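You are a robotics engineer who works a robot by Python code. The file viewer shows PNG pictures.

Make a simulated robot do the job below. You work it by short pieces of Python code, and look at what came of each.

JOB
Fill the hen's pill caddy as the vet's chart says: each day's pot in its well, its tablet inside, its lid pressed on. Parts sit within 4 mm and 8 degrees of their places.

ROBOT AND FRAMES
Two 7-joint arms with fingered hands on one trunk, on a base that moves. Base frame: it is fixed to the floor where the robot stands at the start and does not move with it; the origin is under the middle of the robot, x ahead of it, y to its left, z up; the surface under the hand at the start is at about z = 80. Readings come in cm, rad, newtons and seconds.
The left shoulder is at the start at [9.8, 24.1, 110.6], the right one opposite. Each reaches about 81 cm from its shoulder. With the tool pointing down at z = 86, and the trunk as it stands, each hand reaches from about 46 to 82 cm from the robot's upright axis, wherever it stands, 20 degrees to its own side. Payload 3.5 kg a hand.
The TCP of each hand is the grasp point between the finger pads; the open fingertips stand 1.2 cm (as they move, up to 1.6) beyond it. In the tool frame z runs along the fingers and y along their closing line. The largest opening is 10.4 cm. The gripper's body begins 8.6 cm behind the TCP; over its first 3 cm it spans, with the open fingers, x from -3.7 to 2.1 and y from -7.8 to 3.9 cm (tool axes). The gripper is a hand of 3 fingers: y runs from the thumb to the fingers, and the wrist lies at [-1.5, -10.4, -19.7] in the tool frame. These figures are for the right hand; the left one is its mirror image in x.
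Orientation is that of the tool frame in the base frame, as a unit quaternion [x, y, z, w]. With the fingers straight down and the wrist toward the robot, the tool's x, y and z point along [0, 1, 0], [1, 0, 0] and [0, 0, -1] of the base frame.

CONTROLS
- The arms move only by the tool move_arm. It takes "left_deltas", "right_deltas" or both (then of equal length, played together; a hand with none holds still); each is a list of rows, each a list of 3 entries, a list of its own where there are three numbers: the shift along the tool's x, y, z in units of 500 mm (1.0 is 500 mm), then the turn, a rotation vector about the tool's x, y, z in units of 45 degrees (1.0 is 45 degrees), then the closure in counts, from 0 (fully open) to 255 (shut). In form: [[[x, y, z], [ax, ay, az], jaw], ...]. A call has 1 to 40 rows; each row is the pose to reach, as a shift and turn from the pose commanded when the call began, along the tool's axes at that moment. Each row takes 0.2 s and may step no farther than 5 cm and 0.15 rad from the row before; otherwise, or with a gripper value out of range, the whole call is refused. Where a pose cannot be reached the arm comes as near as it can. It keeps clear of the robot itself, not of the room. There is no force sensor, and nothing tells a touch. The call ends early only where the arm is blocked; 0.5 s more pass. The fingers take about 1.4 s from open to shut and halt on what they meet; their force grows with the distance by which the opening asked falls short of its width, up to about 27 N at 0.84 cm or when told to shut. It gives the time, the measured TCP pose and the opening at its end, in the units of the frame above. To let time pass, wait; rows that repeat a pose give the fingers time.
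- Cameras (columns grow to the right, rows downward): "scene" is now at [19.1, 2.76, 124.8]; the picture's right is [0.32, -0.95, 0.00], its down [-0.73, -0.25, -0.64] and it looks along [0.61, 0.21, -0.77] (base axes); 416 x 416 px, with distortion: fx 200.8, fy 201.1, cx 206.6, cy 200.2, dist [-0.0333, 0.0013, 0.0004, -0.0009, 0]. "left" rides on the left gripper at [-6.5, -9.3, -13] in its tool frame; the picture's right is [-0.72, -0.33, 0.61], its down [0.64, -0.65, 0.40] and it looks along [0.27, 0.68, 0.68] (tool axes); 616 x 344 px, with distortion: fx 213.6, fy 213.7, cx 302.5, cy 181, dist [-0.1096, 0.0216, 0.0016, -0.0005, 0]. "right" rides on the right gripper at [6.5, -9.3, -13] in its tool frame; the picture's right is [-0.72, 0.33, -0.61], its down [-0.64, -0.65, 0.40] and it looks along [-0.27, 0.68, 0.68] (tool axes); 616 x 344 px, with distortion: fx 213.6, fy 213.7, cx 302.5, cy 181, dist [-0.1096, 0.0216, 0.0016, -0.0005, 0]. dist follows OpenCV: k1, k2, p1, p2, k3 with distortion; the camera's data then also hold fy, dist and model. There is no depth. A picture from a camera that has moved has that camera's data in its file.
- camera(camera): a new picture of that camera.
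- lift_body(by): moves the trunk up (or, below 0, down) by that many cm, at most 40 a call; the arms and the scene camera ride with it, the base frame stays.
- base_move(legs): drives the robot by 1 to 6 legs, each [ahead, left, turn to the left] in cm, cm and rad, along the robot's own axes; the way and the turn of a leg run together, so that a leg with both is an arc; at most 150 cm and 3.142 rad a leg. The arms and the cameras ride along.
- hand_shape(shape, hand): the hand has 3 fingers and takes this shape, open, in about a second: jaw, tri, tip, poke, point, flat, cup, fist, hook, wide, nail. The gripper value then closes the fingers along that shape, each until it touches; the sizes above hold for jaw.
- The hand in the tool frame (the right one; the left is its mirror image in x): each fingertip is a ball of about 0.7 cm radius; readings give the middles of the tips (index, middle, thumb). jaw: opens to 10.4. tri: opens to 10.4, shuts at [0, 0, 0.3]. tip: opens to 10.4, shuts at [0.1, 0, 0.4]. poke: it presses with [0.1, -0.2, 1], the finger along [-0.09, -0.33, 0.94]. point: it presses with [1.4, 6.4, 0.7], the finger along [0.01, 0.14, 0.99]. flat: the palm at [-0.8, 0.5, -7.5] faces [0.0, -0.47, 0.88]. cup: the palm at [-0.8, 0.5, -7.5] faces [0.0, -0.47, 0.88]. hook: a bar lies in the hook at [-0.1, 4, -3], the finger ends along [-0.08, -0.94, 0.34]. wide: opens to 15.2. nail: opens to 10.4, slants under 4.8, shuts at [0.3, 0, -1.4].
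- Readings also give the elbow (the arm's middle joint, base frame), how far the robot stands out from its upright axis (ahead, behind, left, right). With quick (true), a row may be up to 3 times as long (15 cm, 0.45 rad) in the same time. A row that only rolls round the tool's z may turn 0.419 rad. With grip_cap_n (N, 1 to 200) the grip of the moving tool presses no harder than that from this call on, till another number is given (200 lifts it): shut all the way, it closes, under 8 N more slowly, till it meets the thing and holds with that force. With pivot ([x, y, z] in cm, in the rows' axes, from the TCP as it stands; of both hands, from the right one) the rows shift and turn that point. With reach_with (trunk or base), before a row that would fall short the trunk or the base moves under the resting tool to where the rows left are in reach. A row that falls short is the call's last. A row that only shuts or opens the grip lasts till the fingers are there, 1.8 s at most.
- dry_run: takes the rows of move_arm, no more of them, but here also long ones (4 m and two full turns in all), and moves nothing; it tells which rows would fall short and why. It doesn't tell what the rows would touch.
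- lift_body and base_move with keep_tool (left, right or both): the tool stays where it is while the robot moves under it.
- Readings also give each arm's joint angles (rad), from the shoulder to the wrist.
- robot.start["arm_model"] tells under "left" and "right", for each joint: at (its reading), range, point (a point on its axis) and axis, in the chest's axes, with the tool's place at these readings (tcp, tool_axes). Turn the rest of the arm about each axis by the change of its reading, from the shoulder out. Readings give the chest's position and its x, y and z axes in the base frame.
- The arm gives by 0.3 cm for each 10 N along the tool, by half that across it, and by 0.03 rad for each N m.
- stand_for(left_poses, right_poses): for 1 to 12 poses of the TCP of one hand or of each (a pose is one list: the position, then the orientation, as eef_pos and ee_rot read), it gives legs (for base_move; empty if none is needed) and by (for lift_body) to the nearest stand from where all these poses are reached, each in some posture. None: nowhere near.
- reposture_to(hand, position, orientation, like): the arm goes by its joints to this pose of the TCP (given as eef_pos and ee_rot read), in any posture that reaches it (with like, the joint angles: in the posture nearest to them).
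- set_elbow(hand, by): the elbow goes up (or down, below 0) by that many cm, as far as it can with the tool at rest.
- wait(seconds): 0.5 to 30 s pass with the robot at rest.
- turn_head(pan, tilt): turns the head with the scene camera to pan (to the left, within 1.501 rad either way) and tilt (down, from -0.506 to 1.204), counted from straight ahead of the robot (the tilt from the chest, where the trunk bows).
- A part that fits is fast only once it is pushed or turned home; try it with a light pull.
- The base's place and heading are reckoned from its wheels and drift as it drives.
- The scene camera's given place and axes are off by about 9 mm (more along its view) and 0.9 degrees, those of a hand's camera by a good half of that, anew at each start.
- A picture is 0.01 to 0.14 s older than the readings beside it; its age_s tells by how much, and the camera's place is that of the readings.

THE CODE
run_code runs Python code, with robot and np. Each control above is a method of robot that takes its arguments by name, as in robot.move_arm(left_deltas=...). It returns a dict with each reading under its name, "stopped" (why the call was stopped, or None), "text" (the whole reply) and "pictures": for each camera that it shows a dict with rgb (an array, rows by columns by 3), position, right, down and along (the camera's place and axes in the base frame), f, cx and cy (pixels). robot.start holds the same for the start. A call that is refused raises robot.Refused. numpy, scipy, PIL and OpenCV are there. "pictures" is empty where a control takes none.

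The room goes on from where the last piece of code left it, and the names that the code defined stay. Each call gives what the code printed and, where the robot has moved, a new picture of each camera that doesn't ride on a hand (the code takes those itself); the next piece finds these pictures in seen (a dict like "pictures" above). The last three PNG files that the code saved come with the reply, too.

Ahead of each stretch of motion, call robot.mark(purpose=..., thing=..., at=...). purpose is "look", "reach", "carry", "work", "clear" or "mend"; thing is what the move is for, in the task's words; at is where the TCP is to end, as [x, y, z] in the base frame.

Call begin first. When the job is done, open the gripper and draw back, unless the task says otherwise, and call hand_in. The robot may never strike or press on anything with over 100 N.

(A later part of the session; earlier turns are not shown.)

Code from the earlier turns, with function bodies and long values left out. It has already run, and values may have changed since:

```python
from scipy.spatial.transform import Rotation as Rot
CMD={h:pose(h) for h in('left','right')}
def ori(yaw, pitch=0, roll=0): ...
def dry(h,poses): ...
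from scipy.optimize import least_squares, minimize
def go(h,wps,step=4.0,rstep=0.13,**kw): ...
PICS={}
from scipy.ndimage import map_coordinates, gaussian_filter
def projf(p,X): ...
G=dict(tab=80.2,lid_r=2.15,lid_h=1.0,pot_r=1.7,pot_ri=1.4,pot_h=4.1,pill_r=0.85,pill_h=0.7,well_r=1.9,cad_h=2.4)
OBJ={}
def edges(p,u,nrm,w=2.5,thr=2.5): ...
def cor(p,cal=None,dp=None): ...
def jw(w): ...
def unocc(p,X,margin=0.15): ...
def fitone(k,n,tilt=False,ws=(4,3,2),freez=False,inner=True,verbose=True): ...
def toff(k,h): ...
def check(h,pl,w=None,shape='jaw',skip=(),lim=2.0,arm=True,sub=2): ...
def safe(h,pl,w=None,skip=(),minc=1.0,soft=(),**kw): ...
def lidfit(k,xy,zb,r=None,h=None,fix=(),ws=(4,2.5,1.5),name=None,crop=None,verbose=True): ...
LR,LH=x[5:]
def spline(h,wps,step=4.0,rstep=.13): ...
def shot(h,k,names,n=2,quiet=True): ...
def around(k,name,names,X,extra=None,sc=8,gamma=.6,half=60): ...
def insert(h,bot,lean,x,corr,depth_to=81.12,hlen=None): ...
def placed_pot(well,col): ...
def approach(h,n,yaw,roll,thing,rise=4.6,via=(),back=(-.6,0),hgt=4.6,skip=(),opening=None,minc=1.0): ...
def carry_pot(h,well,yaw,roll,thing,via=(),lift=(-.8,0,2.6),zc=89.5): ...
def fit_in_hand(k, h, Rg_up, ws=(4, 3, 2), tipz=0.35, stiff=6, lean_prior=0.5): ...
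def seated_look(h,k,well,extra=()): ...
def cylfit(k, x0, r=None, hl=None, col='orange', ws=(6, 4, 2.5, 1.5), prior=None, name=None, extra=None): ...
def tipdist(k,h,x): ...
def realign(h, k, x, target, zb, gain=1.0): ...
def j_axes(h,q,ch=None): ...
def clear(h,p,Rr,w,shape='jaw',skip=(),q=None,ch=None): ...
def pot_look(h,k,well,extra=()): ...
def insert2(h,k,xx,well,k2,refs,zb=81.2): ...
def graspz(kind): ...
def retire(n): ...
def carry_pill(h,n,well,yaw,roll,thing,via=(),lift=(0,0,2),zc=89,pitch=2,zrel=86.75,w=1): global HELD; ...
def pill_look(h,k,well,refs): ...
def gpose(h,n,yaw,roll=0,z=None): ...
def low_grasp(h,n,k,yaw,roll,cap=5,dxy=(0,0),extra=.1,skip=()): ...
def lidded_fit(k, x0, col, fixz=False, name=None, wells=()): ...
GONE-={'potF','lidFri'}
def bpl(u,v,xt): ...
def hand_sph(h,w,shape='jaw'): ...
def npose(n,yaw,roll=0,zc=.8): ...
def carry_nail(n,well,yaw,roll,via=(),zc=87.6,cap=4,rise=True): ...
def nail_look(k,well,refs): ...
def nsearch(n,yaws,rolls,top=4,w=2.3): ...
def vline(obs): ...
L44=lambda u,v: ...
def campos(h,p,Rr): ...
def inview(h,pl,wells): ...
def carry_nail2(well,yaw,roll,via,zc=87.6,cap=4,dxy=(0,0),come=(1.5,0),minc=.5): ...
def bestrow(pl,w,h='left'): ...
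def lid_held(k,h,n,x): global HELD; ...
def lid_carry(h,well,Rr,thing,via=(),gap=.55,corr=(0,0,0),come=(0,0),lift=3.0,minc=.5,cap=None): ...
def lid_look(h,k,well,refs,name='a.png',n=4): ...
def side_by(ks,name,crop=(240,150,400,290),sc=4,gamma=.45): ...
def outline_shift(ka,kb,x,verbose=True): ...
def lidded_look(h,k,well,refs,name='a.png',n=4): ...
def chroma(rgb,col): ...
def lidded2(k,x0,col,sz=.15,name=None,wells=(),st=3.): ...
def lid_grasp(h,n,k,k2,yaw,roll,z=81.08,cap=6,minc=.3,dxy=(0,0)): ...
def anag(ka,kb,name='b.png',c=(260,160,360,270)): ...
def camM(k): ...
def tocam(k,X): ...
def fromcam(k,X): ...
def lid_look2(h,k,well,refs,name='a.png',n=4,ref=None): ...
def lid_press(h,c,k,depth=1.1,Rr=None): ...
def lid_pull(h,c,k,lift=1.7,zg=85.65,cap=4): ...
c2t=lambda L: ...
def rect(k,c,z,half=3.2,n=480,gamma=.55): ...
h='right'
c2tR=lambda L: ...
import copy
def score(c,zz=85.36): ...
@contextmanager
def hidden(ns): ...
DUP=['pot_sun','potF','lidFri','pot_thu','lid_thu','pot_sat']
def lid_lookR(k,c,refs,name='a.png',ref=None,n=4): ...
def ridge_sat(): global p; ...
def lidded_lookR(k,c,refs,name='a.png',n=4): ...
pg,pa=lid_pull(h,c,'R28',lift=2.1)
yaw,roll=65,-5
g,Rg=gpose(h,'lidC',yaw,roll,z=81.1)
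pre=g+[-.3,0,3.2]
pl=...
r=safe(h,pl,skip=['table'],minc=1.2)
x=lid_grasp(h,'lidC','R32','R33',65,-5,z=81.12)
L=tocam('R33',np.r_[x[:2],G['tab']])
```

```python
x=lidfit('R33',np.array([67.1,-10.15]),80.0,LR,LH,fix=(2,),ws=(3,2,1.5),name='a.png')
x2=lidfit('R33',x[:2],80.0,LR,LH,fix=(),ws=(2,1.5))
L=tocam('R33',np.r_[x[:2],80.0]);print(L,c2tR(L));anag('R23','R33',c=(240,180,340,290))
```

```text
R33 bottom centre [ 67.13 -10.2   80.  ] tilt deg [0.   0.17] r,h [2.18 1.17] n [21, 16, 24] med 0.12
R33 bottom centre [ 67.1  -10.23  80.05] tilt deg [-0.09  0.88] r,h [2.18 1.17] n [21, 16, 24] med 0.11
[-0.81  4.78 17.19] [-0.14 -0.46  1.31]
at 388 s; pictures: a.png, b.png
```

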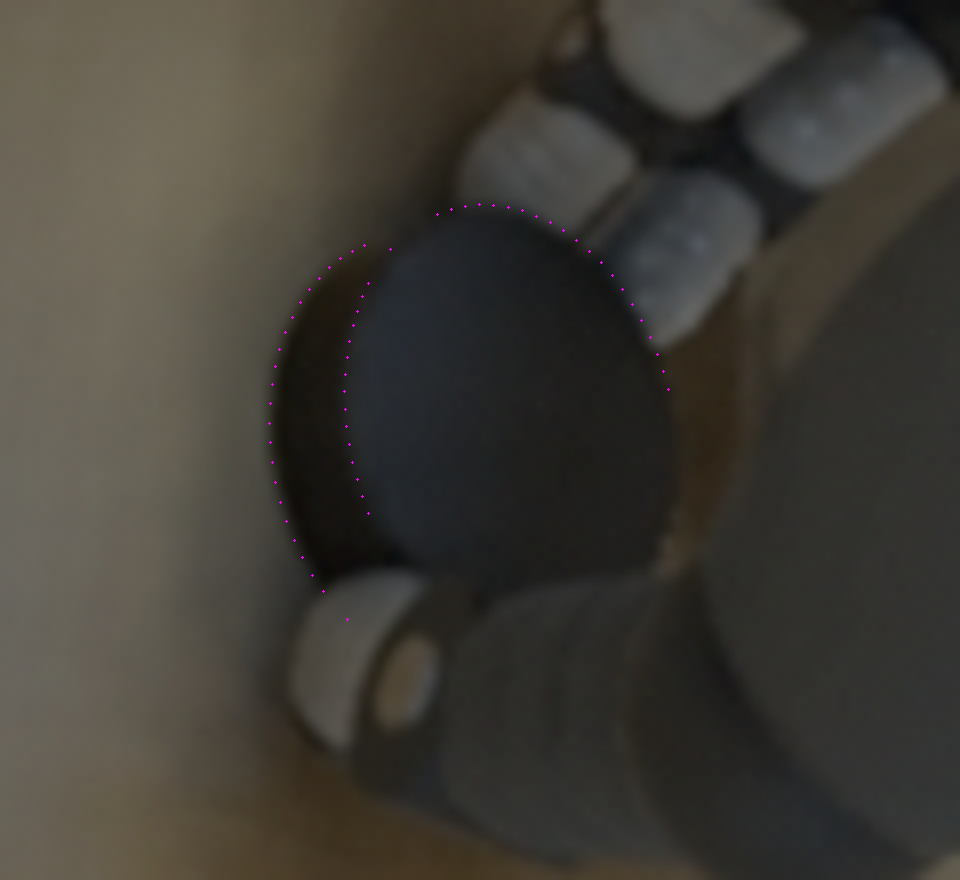

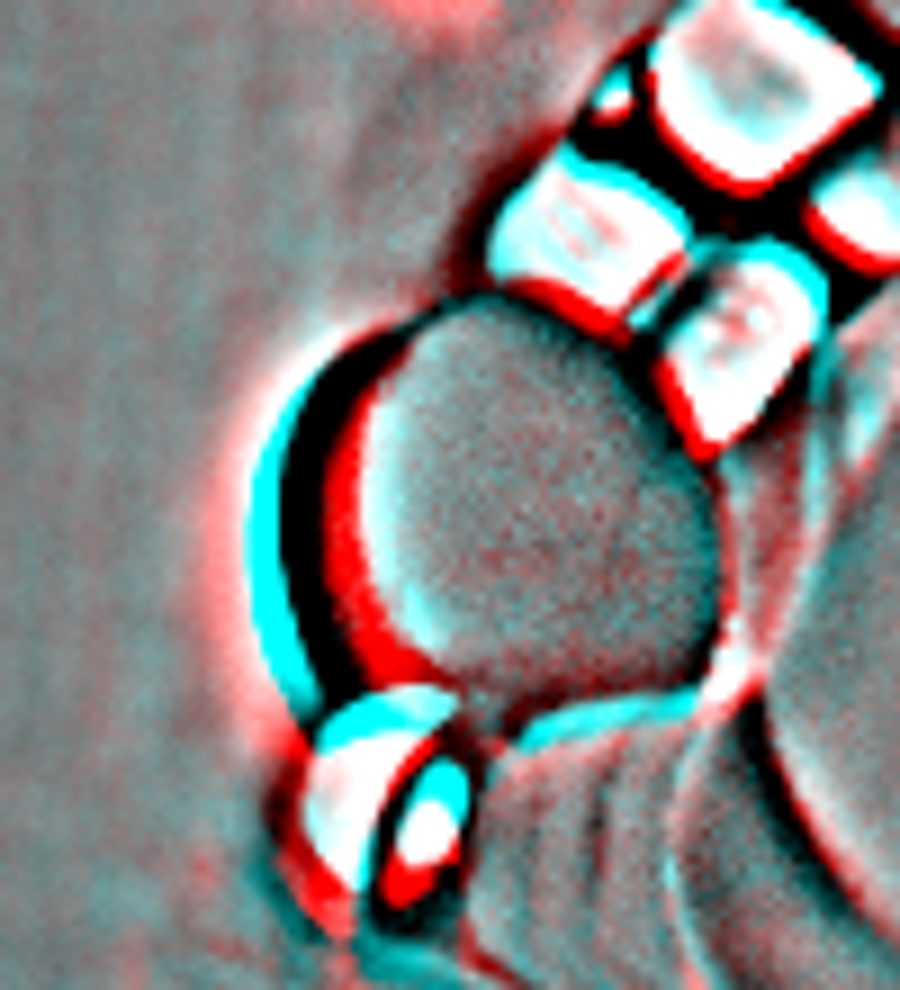

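```python
lid_held('R33',h,'lidC',x);LC=tocam('R33',[67.12,-10.21,80.02]);HELD=c2tR(LC);print(HELD)
res=lid_carry(h,'sun',ori(10,1.2,-5),'lid (Sunday)',via=[([62.5,-11.5,87],ori(55,1.2,-5)),([52.5,-6.5,90],ori(24,1.2,-5))],corr=(0.04,-.2,0.1),come=(.3,-1.2),gap=2.5,minc=1.0)
OBJ['rSat']={'kind':'lid','xy':np.array([48.45,6.33]),'dz':4.3};GONE.add('rSat');DUP.append('lid_sat')
x=lid_lookR('R34',OBJ['rSun']['xy'],['rFri','rSat'],ref='R33')
```

```text
HELD [-0.13 -0.51  1.36]
[-0.14 -0.48  1.29]
right 13 rows; ikerr 0.01 q [ 0.99 -0.02 -1.47  1.78  0.23 -1.7   1.24] {'wall': (1.3, 'finger', 0)}
right t 390.9 at [48.19  0.88 89.2 ] err [-0.2   0.05  0.21] rot 0.3 w 3.52 stop None
[[0.73, 2.09, 0.4], [-1.13, 2.27, 0.33], [0.0, -3.02, 0.28]] [1.131, -0.014, -1.583, 1.791, 0.361, -1.674, 1.381]
R34 dp [-0.07  0.02  0.07] [-0.04 -0.08  0.  ] {'rFri': 39, 'rSat': 38}
lid [47.82  0.52 87.92] kin [47.79  0.56 87.92] pot [47.92  0.55] corr [0.1  0.03] gap 2.56 w 3.52
at 391 s; pictures: scene, a.png, b.png
```

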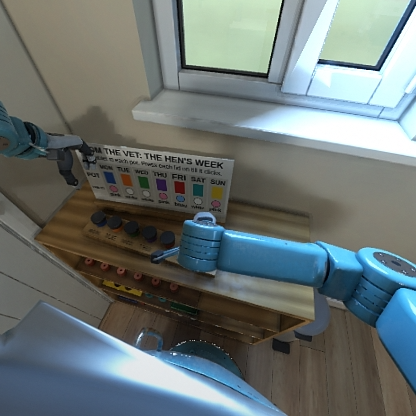

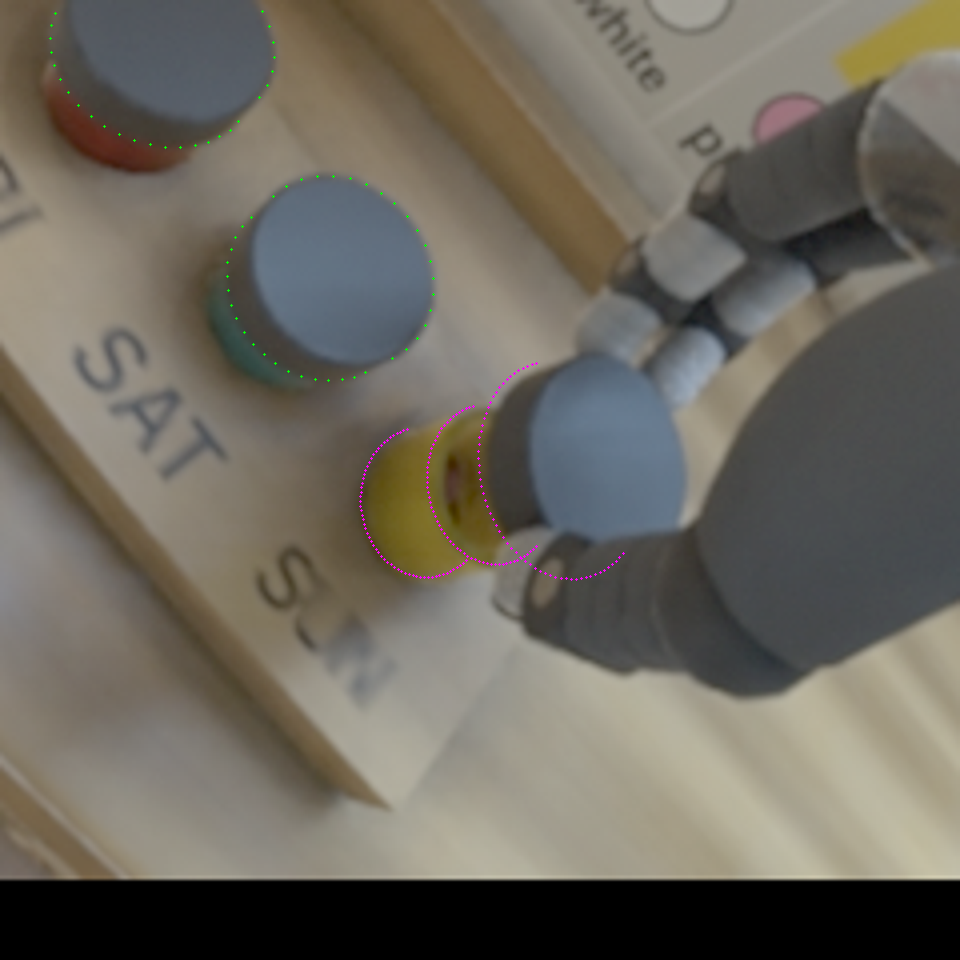

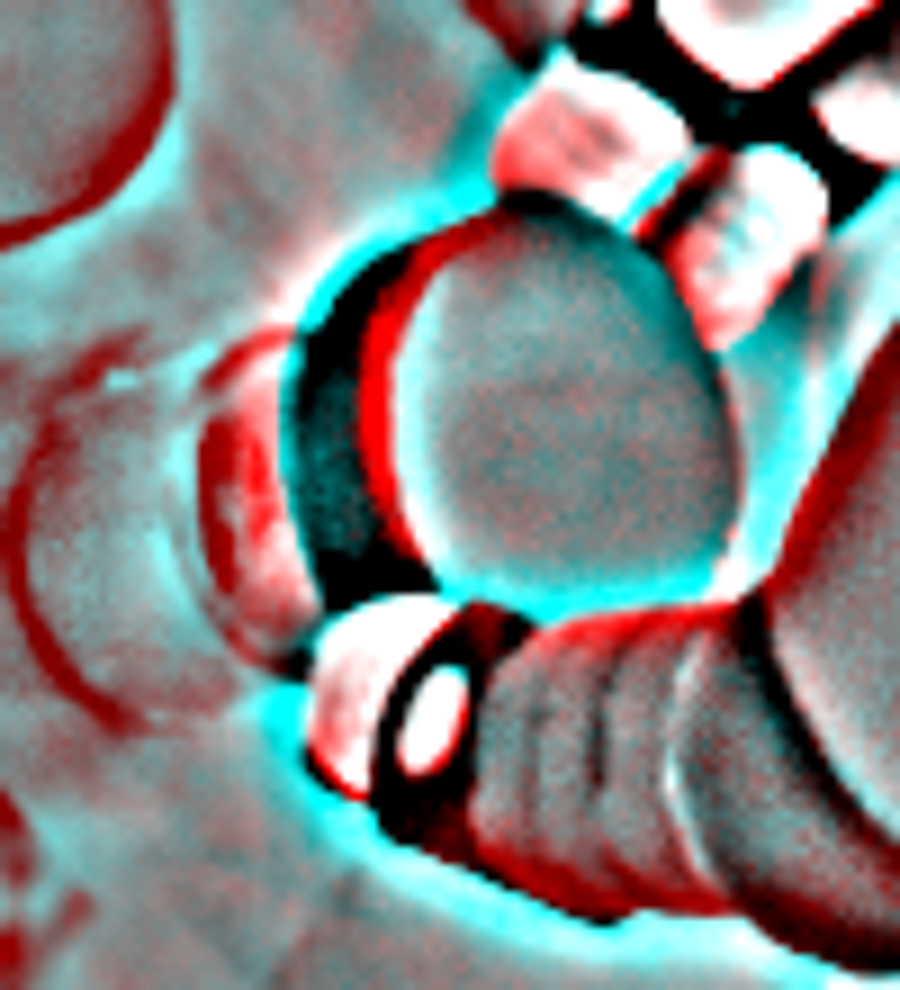

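```python
def lidfit2(k,x0,sz=.08,name=None,ws=(3,2,1.5),top_near=False):
    # silhouette only (far top edge, near bottom edge, sides), r and h fixed
    p=cor(PICS[k]);x=np.array(x0,float);x00=x.copy()
    if 'sm' not in p: PICS[k]['sm']=p['sm']=[gaussian_filter(p['rgb'][...,c].astype(float),0.5) for c in range(3)]
    P3=lambda x,T,F:Rot.from_rotvec([-x[4],x[3],0]).apply(np.c_[LR*np.cos(T),LR*np.sin(T),F*LH])+x[:3]
    v=p['position'][:2]-x[:2];a=np.arctan2(v[1],v[0]);b=np.arccos(LR/np.linalg.norm(v))
    T=np.r_[np.linspace(a+b,a+2*np.pi-b,50),np.linspace(a-b,a+b,40)];F=np.r_[np.ones(50),np.zeros(40)]
    for w in ws:
        X=P3(x,T,F);u=projf(p,X);t=projf(p,P3(x,T+.01,F))-u;t/=np.linalg.norm(t,axis=1)[:,None];nr=np.c_[t[:,1],-t[:,0]]
        e,ok=edges(p,u,nr,w,1.5);ok&=unocc(p,X,-.25)
        s=least_squares(lambda y:np.r_[(lambda d:np.sign(d)*np.sqrt(np.log1p((d/.4)**2))*.5)(((projf(p,P3(y,T,F))-e)*nr).sum(1)[ok]),(y[2]-x00[2])/sz*.5],x);x=s.x
    print(k,'centre',x[:3],'tilt',np.degrees(x[3:]),'n',ok.sum(),'med',round(np.median(np.abs(((projf(p,P3(x,T,F))-e)*nr).sum(1)[ok])),2))
    if name: around(k,name,[],x[:3]+[0,0,.3],extra=np.r_[P3(x,T,F)[ok],P3(x,np.linspace(a-b,a+b,20),np.ones(20))],sc=10,half=48,gamma=.5)
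    return x
xr=lidfit2('R33',[67.12,-10.21,80.02,0,0])
x24=lidfit2('R24',list(fromcam('R24',tocam('R23',[65.57,-17.54,80.05])))+[0,0])
x34=lidfit2('R34',[47.82,.52,88.02,0,-.05],name='a.png')
x34b=lidfit2('R34',[47.82,.52,88.02,0,-.05],sz=1)
lidfit('R34',x34[:2],x34[2],LR,LH,fix=(2,))
with hidden(DUP):
    OBJ['held']['on']=True;OBJ['tmp']=copy.deepcopy(OBJ['rSun']);GONE.add('tmp');fitone('R34','tmp',ws=(1.5,1.2,1));OBJ['held']['on']=False
around('R34','b.png',['tmp'],[47.9,.5,84.5],sc=10,half=45,gamma=.7)
```

```text
R33 centre [ 67.13 -10.2   79.99] tilt [-0.14  0.17] n 59 med 0.12
R24 centre [48.65  6.12 87.77] tilt [-2.28  0.73] n 58 med 0.15
R34 centre [47.74  0.41 88.02] tilt [ 1.1  -1.02] n 55 med 0.24
R34 centre [47.66  0.44 88.1 ] tilt [ 1.68 -1.34] n 55 med 0.17
R34 bottom centre [47.68  0.43 88.02] tilt deg [ 2.21 -3.06] r,h [2.18 1.26] n [16, 18, 23] med 0.15
tmp xy [47.91  0.45] lean [-0. -0.] dz 1.27 n 22 med 0.04
at 391 s; pictures: a.png, b.png
```

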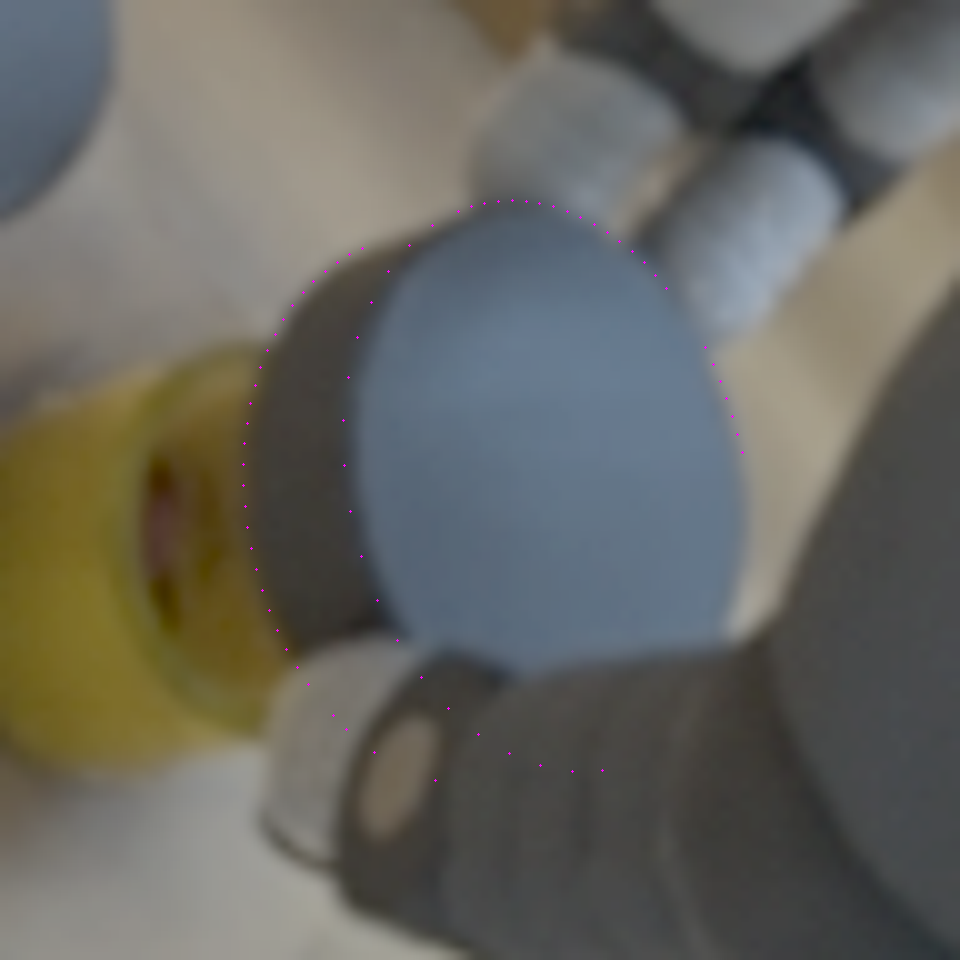

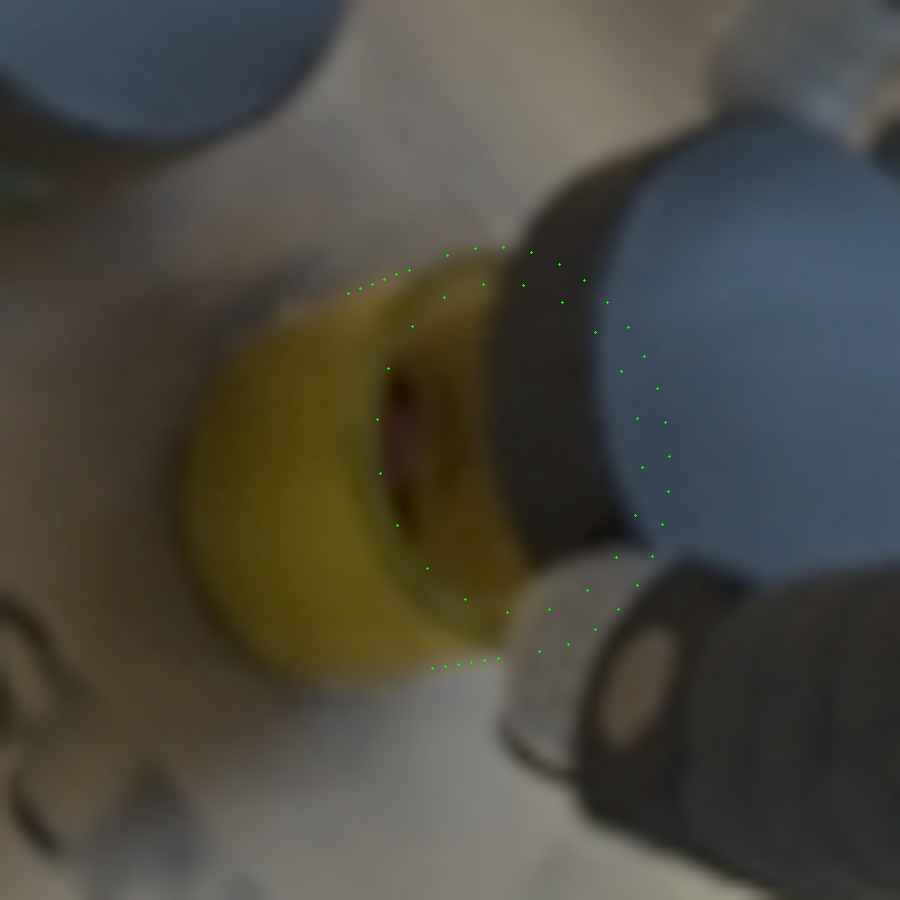

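```python
LC=tocam('R34',[47.75,.42,88.01]);HELD=c2tR(LC);PS=tocam('R34',[47.91,.45,85.36]);print(HELD)
pp,Rn=realign(h,'R34',np.array([47.75,.42,88.01,np.radians(1.5),np.radians(-1.8)]),np.array([47.91,.45]),86.1)
print(pp-CMD[h][0])
r=go(h,[((pp+CMD[h][0])/2,Rn,None),(pp,Rn,None)])
x=lid_lookR('R35',fromcam('R34',PS)[:2],['rFri','rSat'],ref='R34');print(fromcam('R34',PS))
```

```text
[-0.24 -0.56  1.2 ]
[ 0.13  0.06 -1.91]
right t 391.7 at [48.49  0.81 87.15] err [-0.03 -0.09  0.07] rot 0.3 w 3.49 stop None
R35 dp [ 0.02 -0.02 -0.02] [0.04 0.01 0.04] {'rFri': 39, 'rSat': 40}
lid [48.12  0.37 85.89] kin [48.04  0.35 85.97] pot [47.91  0.45] corr [-0.21  0.08] gap 0.53 w 3.49
[47.92  0.46 85.34]
at 392 s; pictures: scene, a.png, b.png
```

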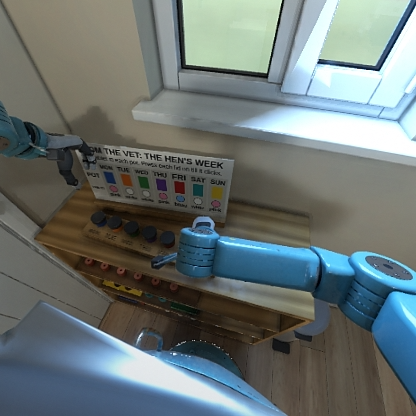

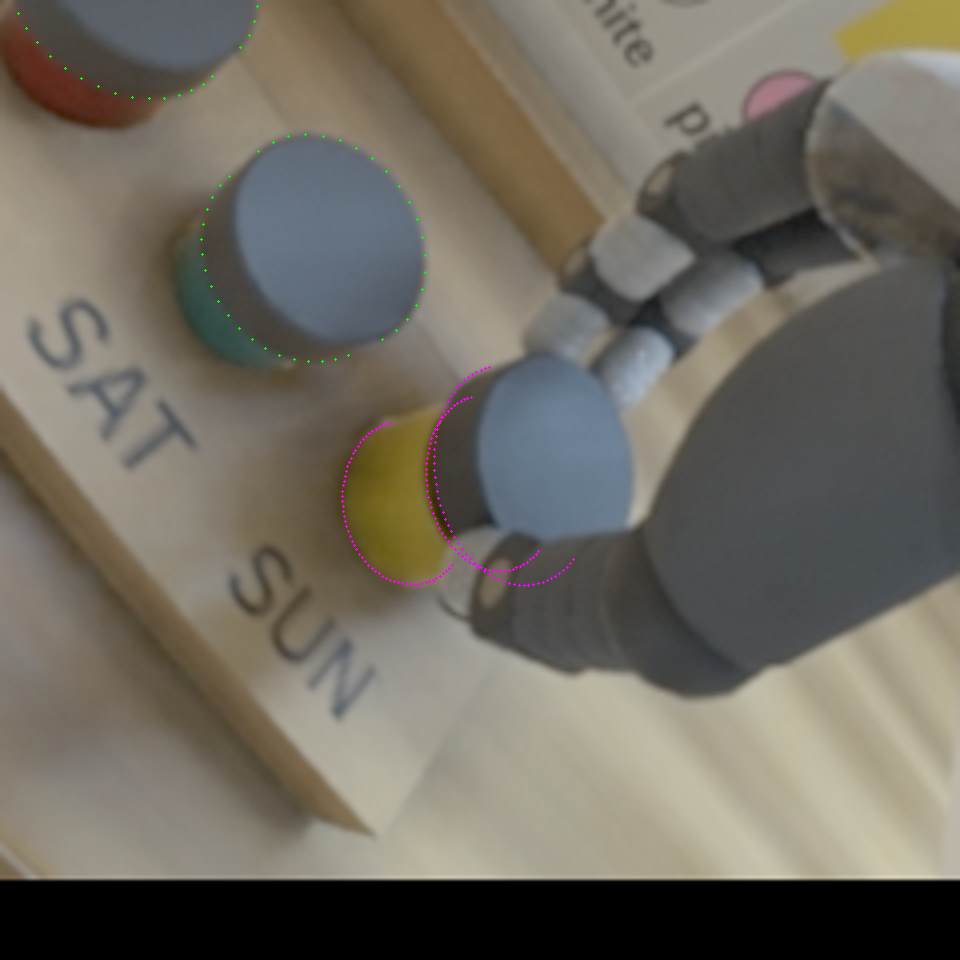

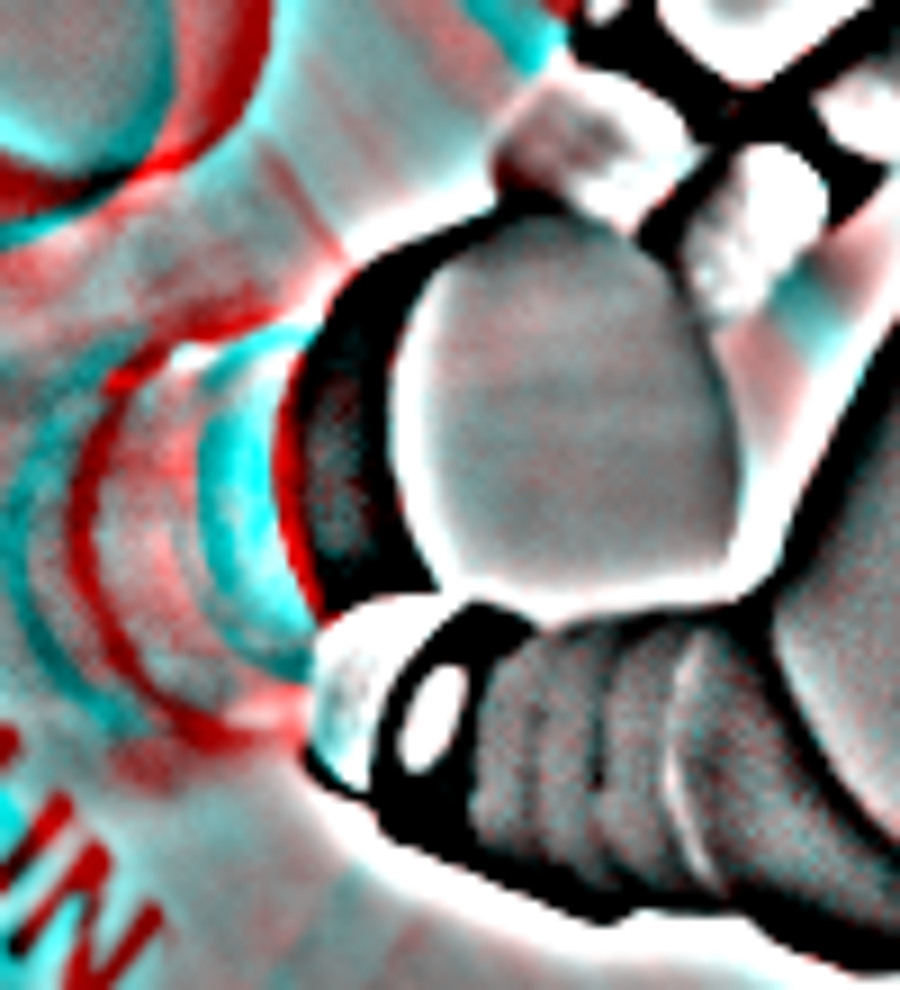

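```python
r=go(h,[(CMD[h][0]+[-.16,.06,-.22],None,None)])
x=lid_lookR('R36',fromcam('R34',PS)[:2],['rFri','rSat']);print(fromcam('R34',PS))
```

```text
right t 392.2 at [48.3   1.   87.06] err [-0.06  0.04  0.2 ] rot 0.3 w 3.49 stop None
R36 dp [-0.    0.05 -0.01] [-0.06 -0.03 -0.07] {'rFri': 39, 'rSat': 39}
lid [47.88  0.48 85.78] kin [47.85  0.53 85.88] pot [47.92  0.46] corr [ 0.04 -0.02] gap 0.42 w 3.49
[47.92  0.47 85.33]
at 392 s; pictures: scene, a.png
```

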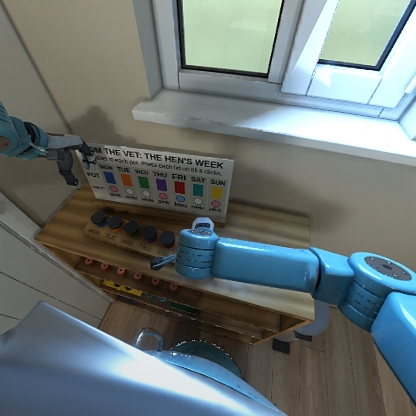

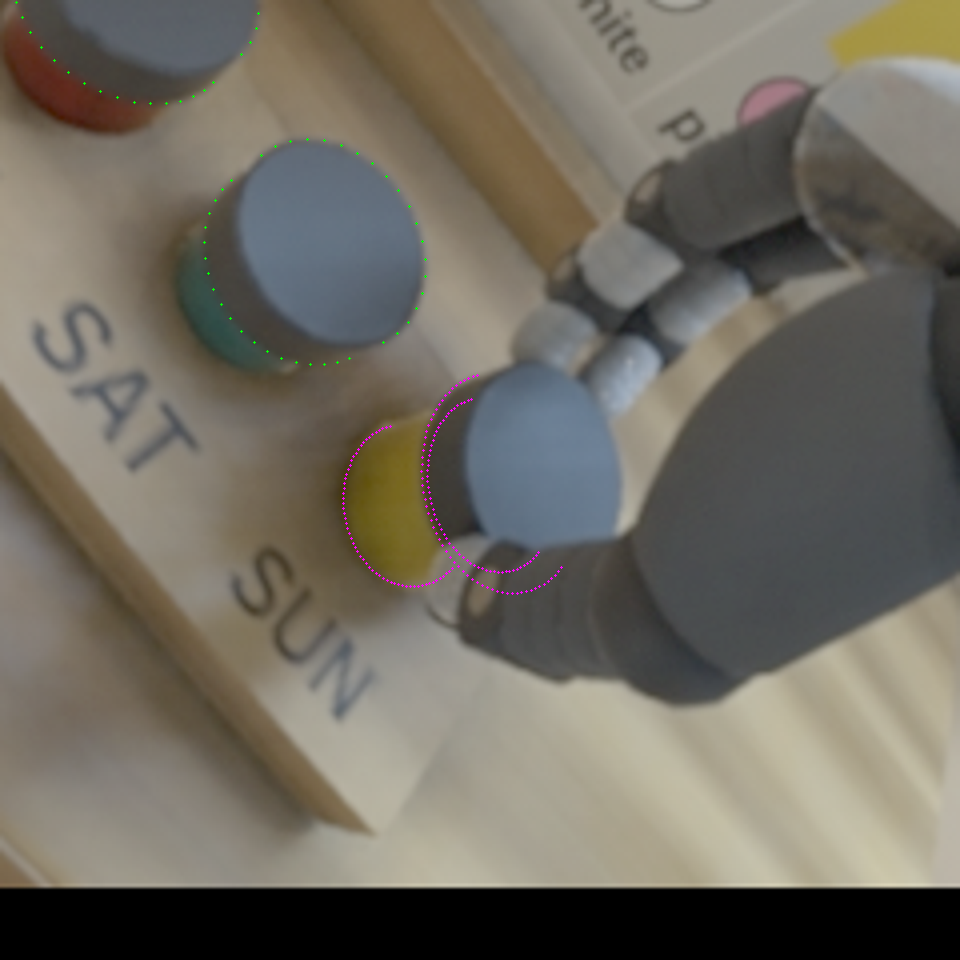

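```python
r=go(h,[(CMD[h][0]+[0,0,-.8],None,None,.4)])
x=lid_lookR('R37',fromcam('R34',PS)[:2],['rFri','rSat'],ref='R36')
```

```text
right t 393.0 at [48.36  0.93 86.13] err [-0.   -0.03  0.07] rot 0.3 w 3.49 stop None
R37 dp [-0.05 -0.04  0.01] [ 0.02 -0.09  0.03] {'rFri': 39, 'rSat': 39}
lid [47.99  0.5  84.9 ] kin [47.91  0.46 84.95] pot [47.92  0.47] corr [-0.07 -0.04] gap -0.46 w 3.49
at 393 s; pictures: scene, a.png, b.png
```

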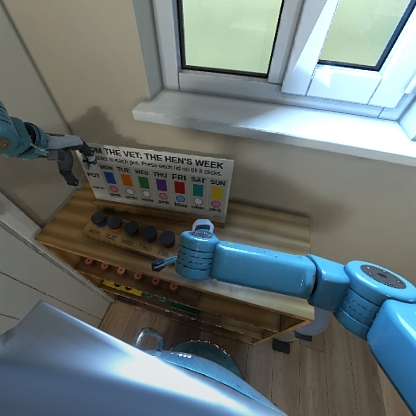

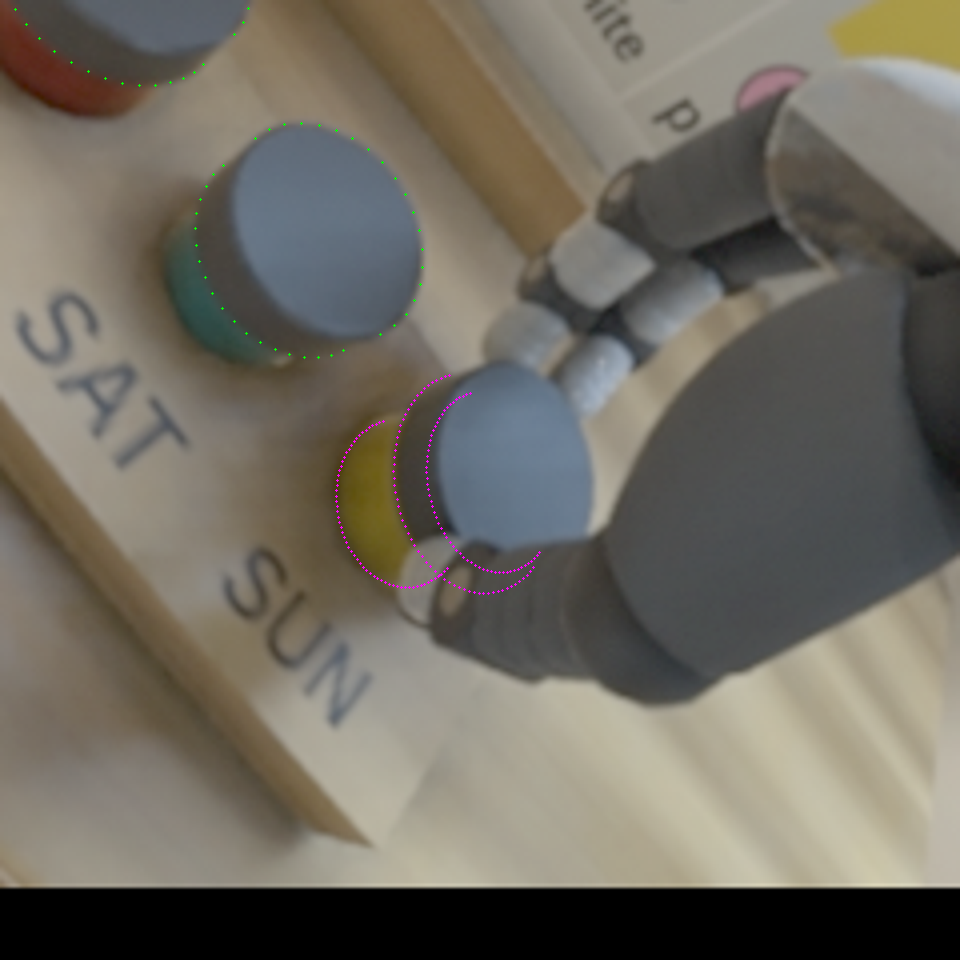

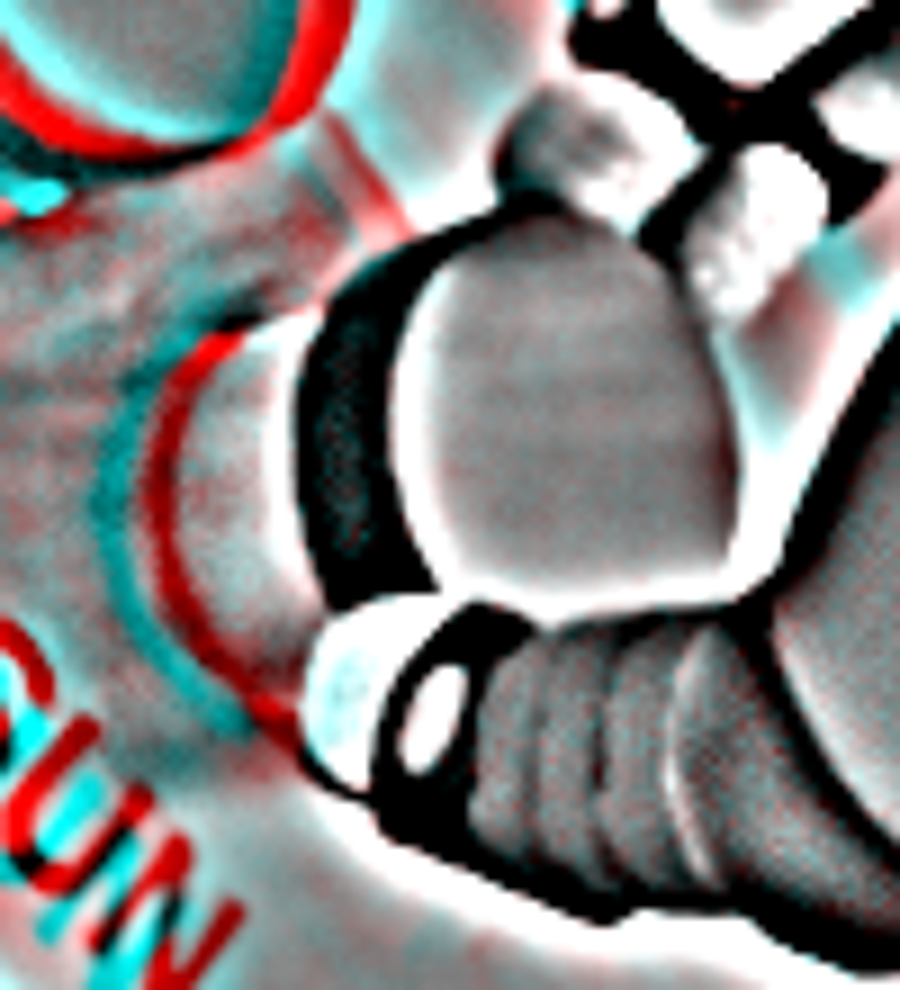

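```python
robot.mark(purpose='work',thing='lid (Sunday)',at=[47.9,0.6,86.9])
r=go(h,[(CMD[h][0]+[-.03,0,-.25],None,None),(None,None,jw(6.1))]);print(r['right_fingertips'])
r=go(h,[(np.r_[CMD[h][0][:2]+[-.2,-.05],86.9],None,None,1.0),(np.r_[CMD[h][0][:2]+[-.4,-.2],87.55],ori(10,1.2,0),None,1.0)])
xa,xb=lidded_lookR('R38',np.array([47.93,.47]),['rFri','rSat'])
```

```text
right t 394.6 at [48.35  0.95 85.86] err [ 0.02 -0.01  0.05] rot 0.3 w 6.13 stop None
[[0.6, 3.69, 0.43], [-1.1, 3.84, 0.36], [-0.14, -3.91, 0.28]]
right t 395.7 at [47.83  0.86 87.59] err [-0.1   0.1   0.04] rot 0.2 w 6.14 stop None
R38 dp [-0.04 -0.02  0.08] [ 0.03 -0.02 -0.02] {'rFri': 39, 'rSat': 39}
R38 bottom centre [47.93  0.45 84.45] tilt deg [ 3.04 -0.54] r,h [2.18 1.26] n [28, 25, 27] med 0.13
R38 bottom centre [48.17  0.35 84.05] tilt deg [ 1.4  -0.46] r,h [2.18 1.36] n [29, 25, 28] med 0.09
toff [-0.04  0.14 -0.03]
at 396 s; pictures: scene, a.png
```

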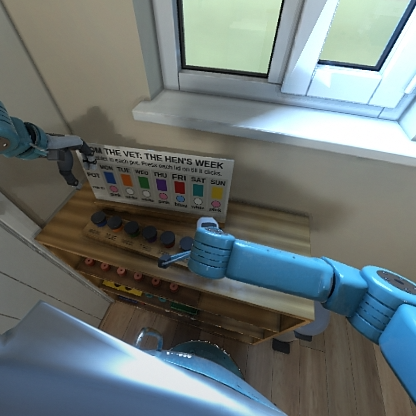

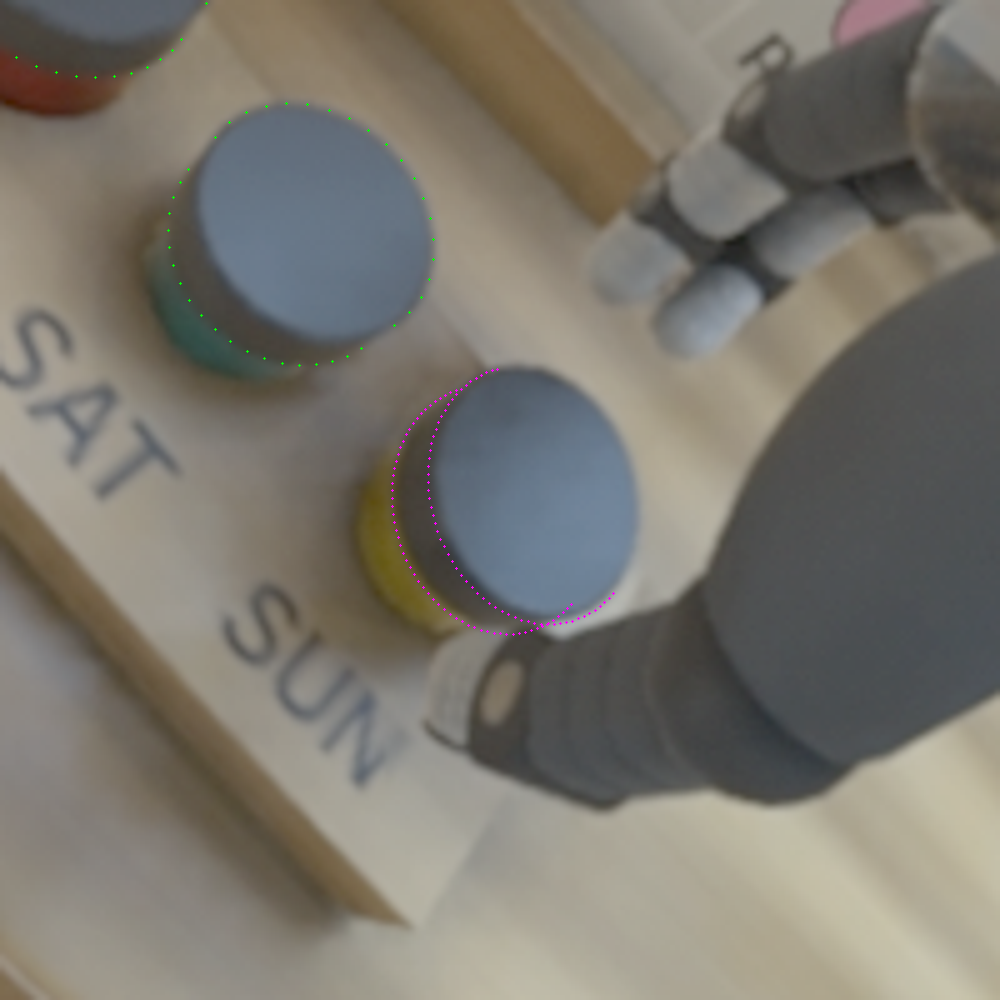

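```python
c=[48.02,.52];p_=lid_press(h,c,'R38')
shot(h,'R39',[],n=2);around('R39','b.png',[],np.r_[c,84.5],sc=5,half=70,gamma=.5)
pg,pa=lid_pull(h,c,'R38',lift=2.1)
with hidden(DUP): shot(h,'R40',['rFri','rSat'],n=4)
x=lidded2('R40',[47.95,.45,G['tab']+1.22+1.95,0,0],'yellow',name='a.png',wells=['sun']);print(OBJ['sun']['xy'],toff('R40',h),OBJ['rSat']['xy'],OBJ['rFri']['xy'])
```

```text
right t 399.2 at [47.87  0.7  86.89] err [-0.07  0.17  1.09] rot 0.3 w 0.34 stop None
[[0.57, 0.86, 0.47], [-1.09, 0.8, 0.37], [-0.08, -1.02, 0.31]] [48.12  0.54 86.51]
right t 401.7 at [48.18  0.49 85.81] err [-0.09  0.04  0.16] rot 0.2 w 5.24 stop None
right t 403.0 at [48.17  0.52 85.81] err [-0.1   0.07  0.16] rot 0.2 w 3.73 stop None
right t 404.1 at [48.22  0.52 87.72] err [-0.05  0.07 -0.03] rot 0.2 w 3.73 stop None
rose [0.05 0.   1.91]
R40 dp [-0.06 -0.    0.12] [-0.02 -0.02  0.01] {'rFri': 40, 'rSat': 40}
pot bottom [48.16  0.41 83.06] tilt [-0.76 -1.11] top [48.1   0.32 87.63] n 34 36 med 0.12
[48.08  0.21] [ 0.    0.09 -0.15] [48.55  6.27] [49.02 12.38]
at 404 s; pictures: scene, b.png, a.png
```

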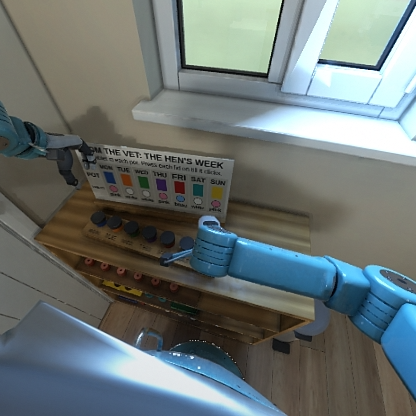

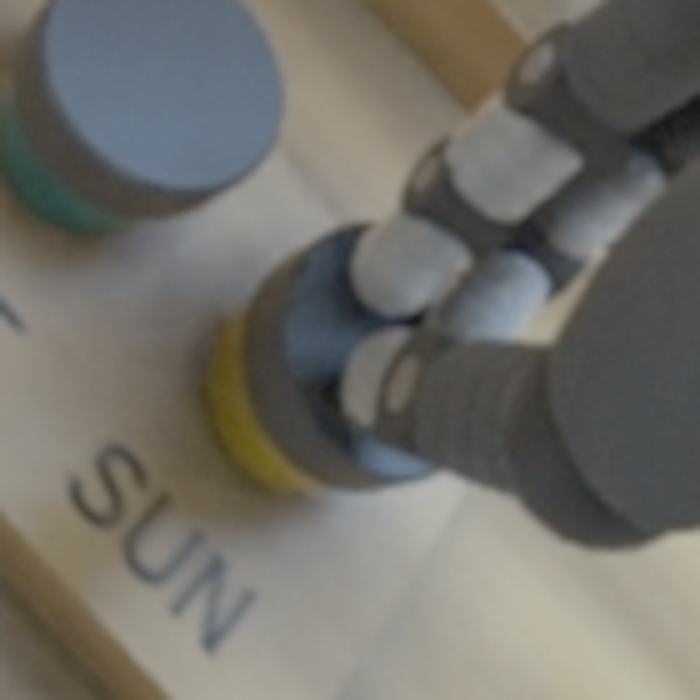

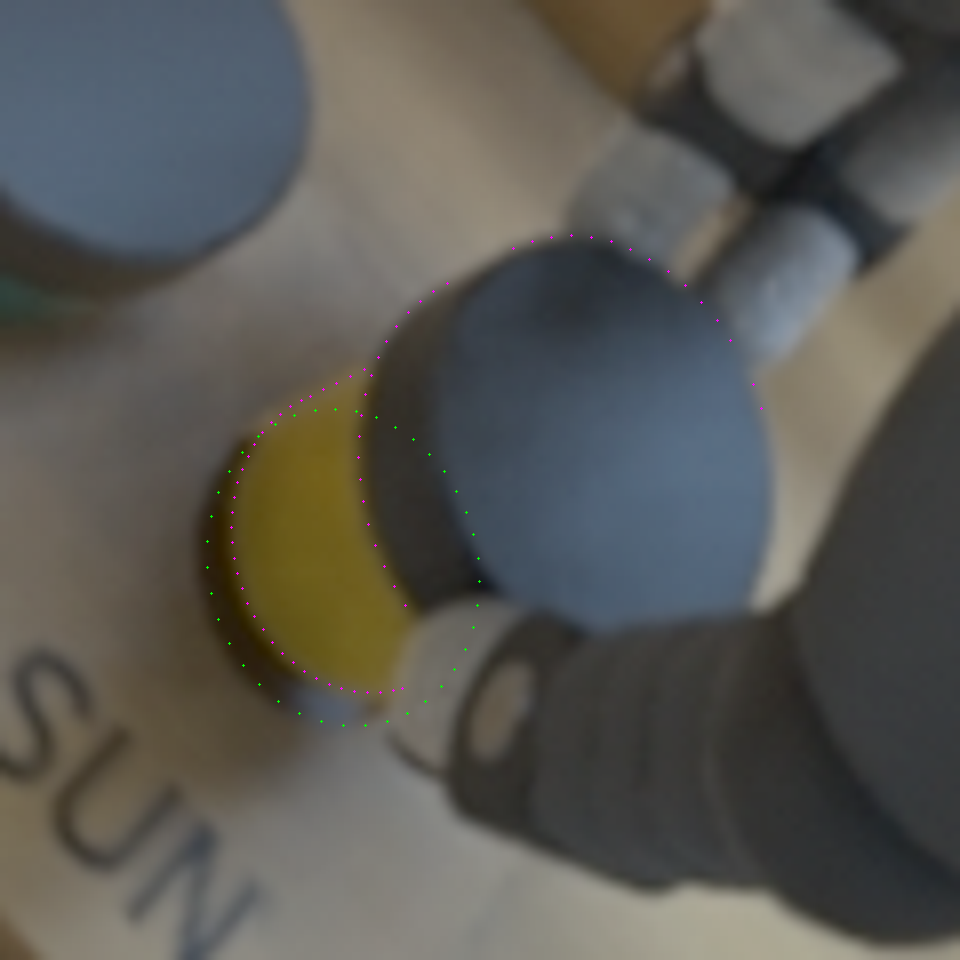

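```python
p=cor(PICS['R40']);cw=np.array([48.0,.3]);zw=G['tab']+G['cad_h'];T_=np.radians(np.linspace(105,215,30))
for w in(3,2):
    P3=lambda c,T:np.c_[c[0]+G['well_r']*np.cos(T),c[1]+G['well_r']*np.sin(T),0*T+zw]
    u=projf(p,P3(cw,T_));t=projf(p,P3(cw,T_+.01))-u;t/=np.linalg.norm(t,axis=1)[:,None];nr=np.c_[t[:,1],-t[:,0]];e,ok=edges(p,u,nr,w*.6,1.5)
    cw=least_squares(lambda c:((projf(p,P3(c,T_))-e)*nr).sum(1)[ok],cw,loss='cauchy',f_scale=.4).x
print('well',cw,ok.sum(),'foot',x[:3]);d=np.clip(cw-x[:2],-.22,.22)*.85;print(d)
r=go(h,[(pg+np.r_[d,1.6],None,None),(pg+np.r_[d,.7],None,None,.45)])
with hidden(DUP): shot(h,'R41',['rFri','rSat'],n=3)
around('R41','a.png',[],[48,.4,84.5],sc=6,half=80,gamma=.5);anag('R40','R41',c=(240,180,340,290))
```

```text
well [47.99  0.33] 30 foot [48.16  0.41 83.06]
[-0.15 -0.07]
right t 405.0 at [48.05  0.23 86.62] err [-0.07 -0.15  0.27] rot 0.2 w 3.75 stop None
R41 dp [0.05 0.04 0.09] [-0.09  0.12 -0.08] {'rFri': 40, 'rSat': 39}
at 405 s; pictures: scene, a.png, b.png
```

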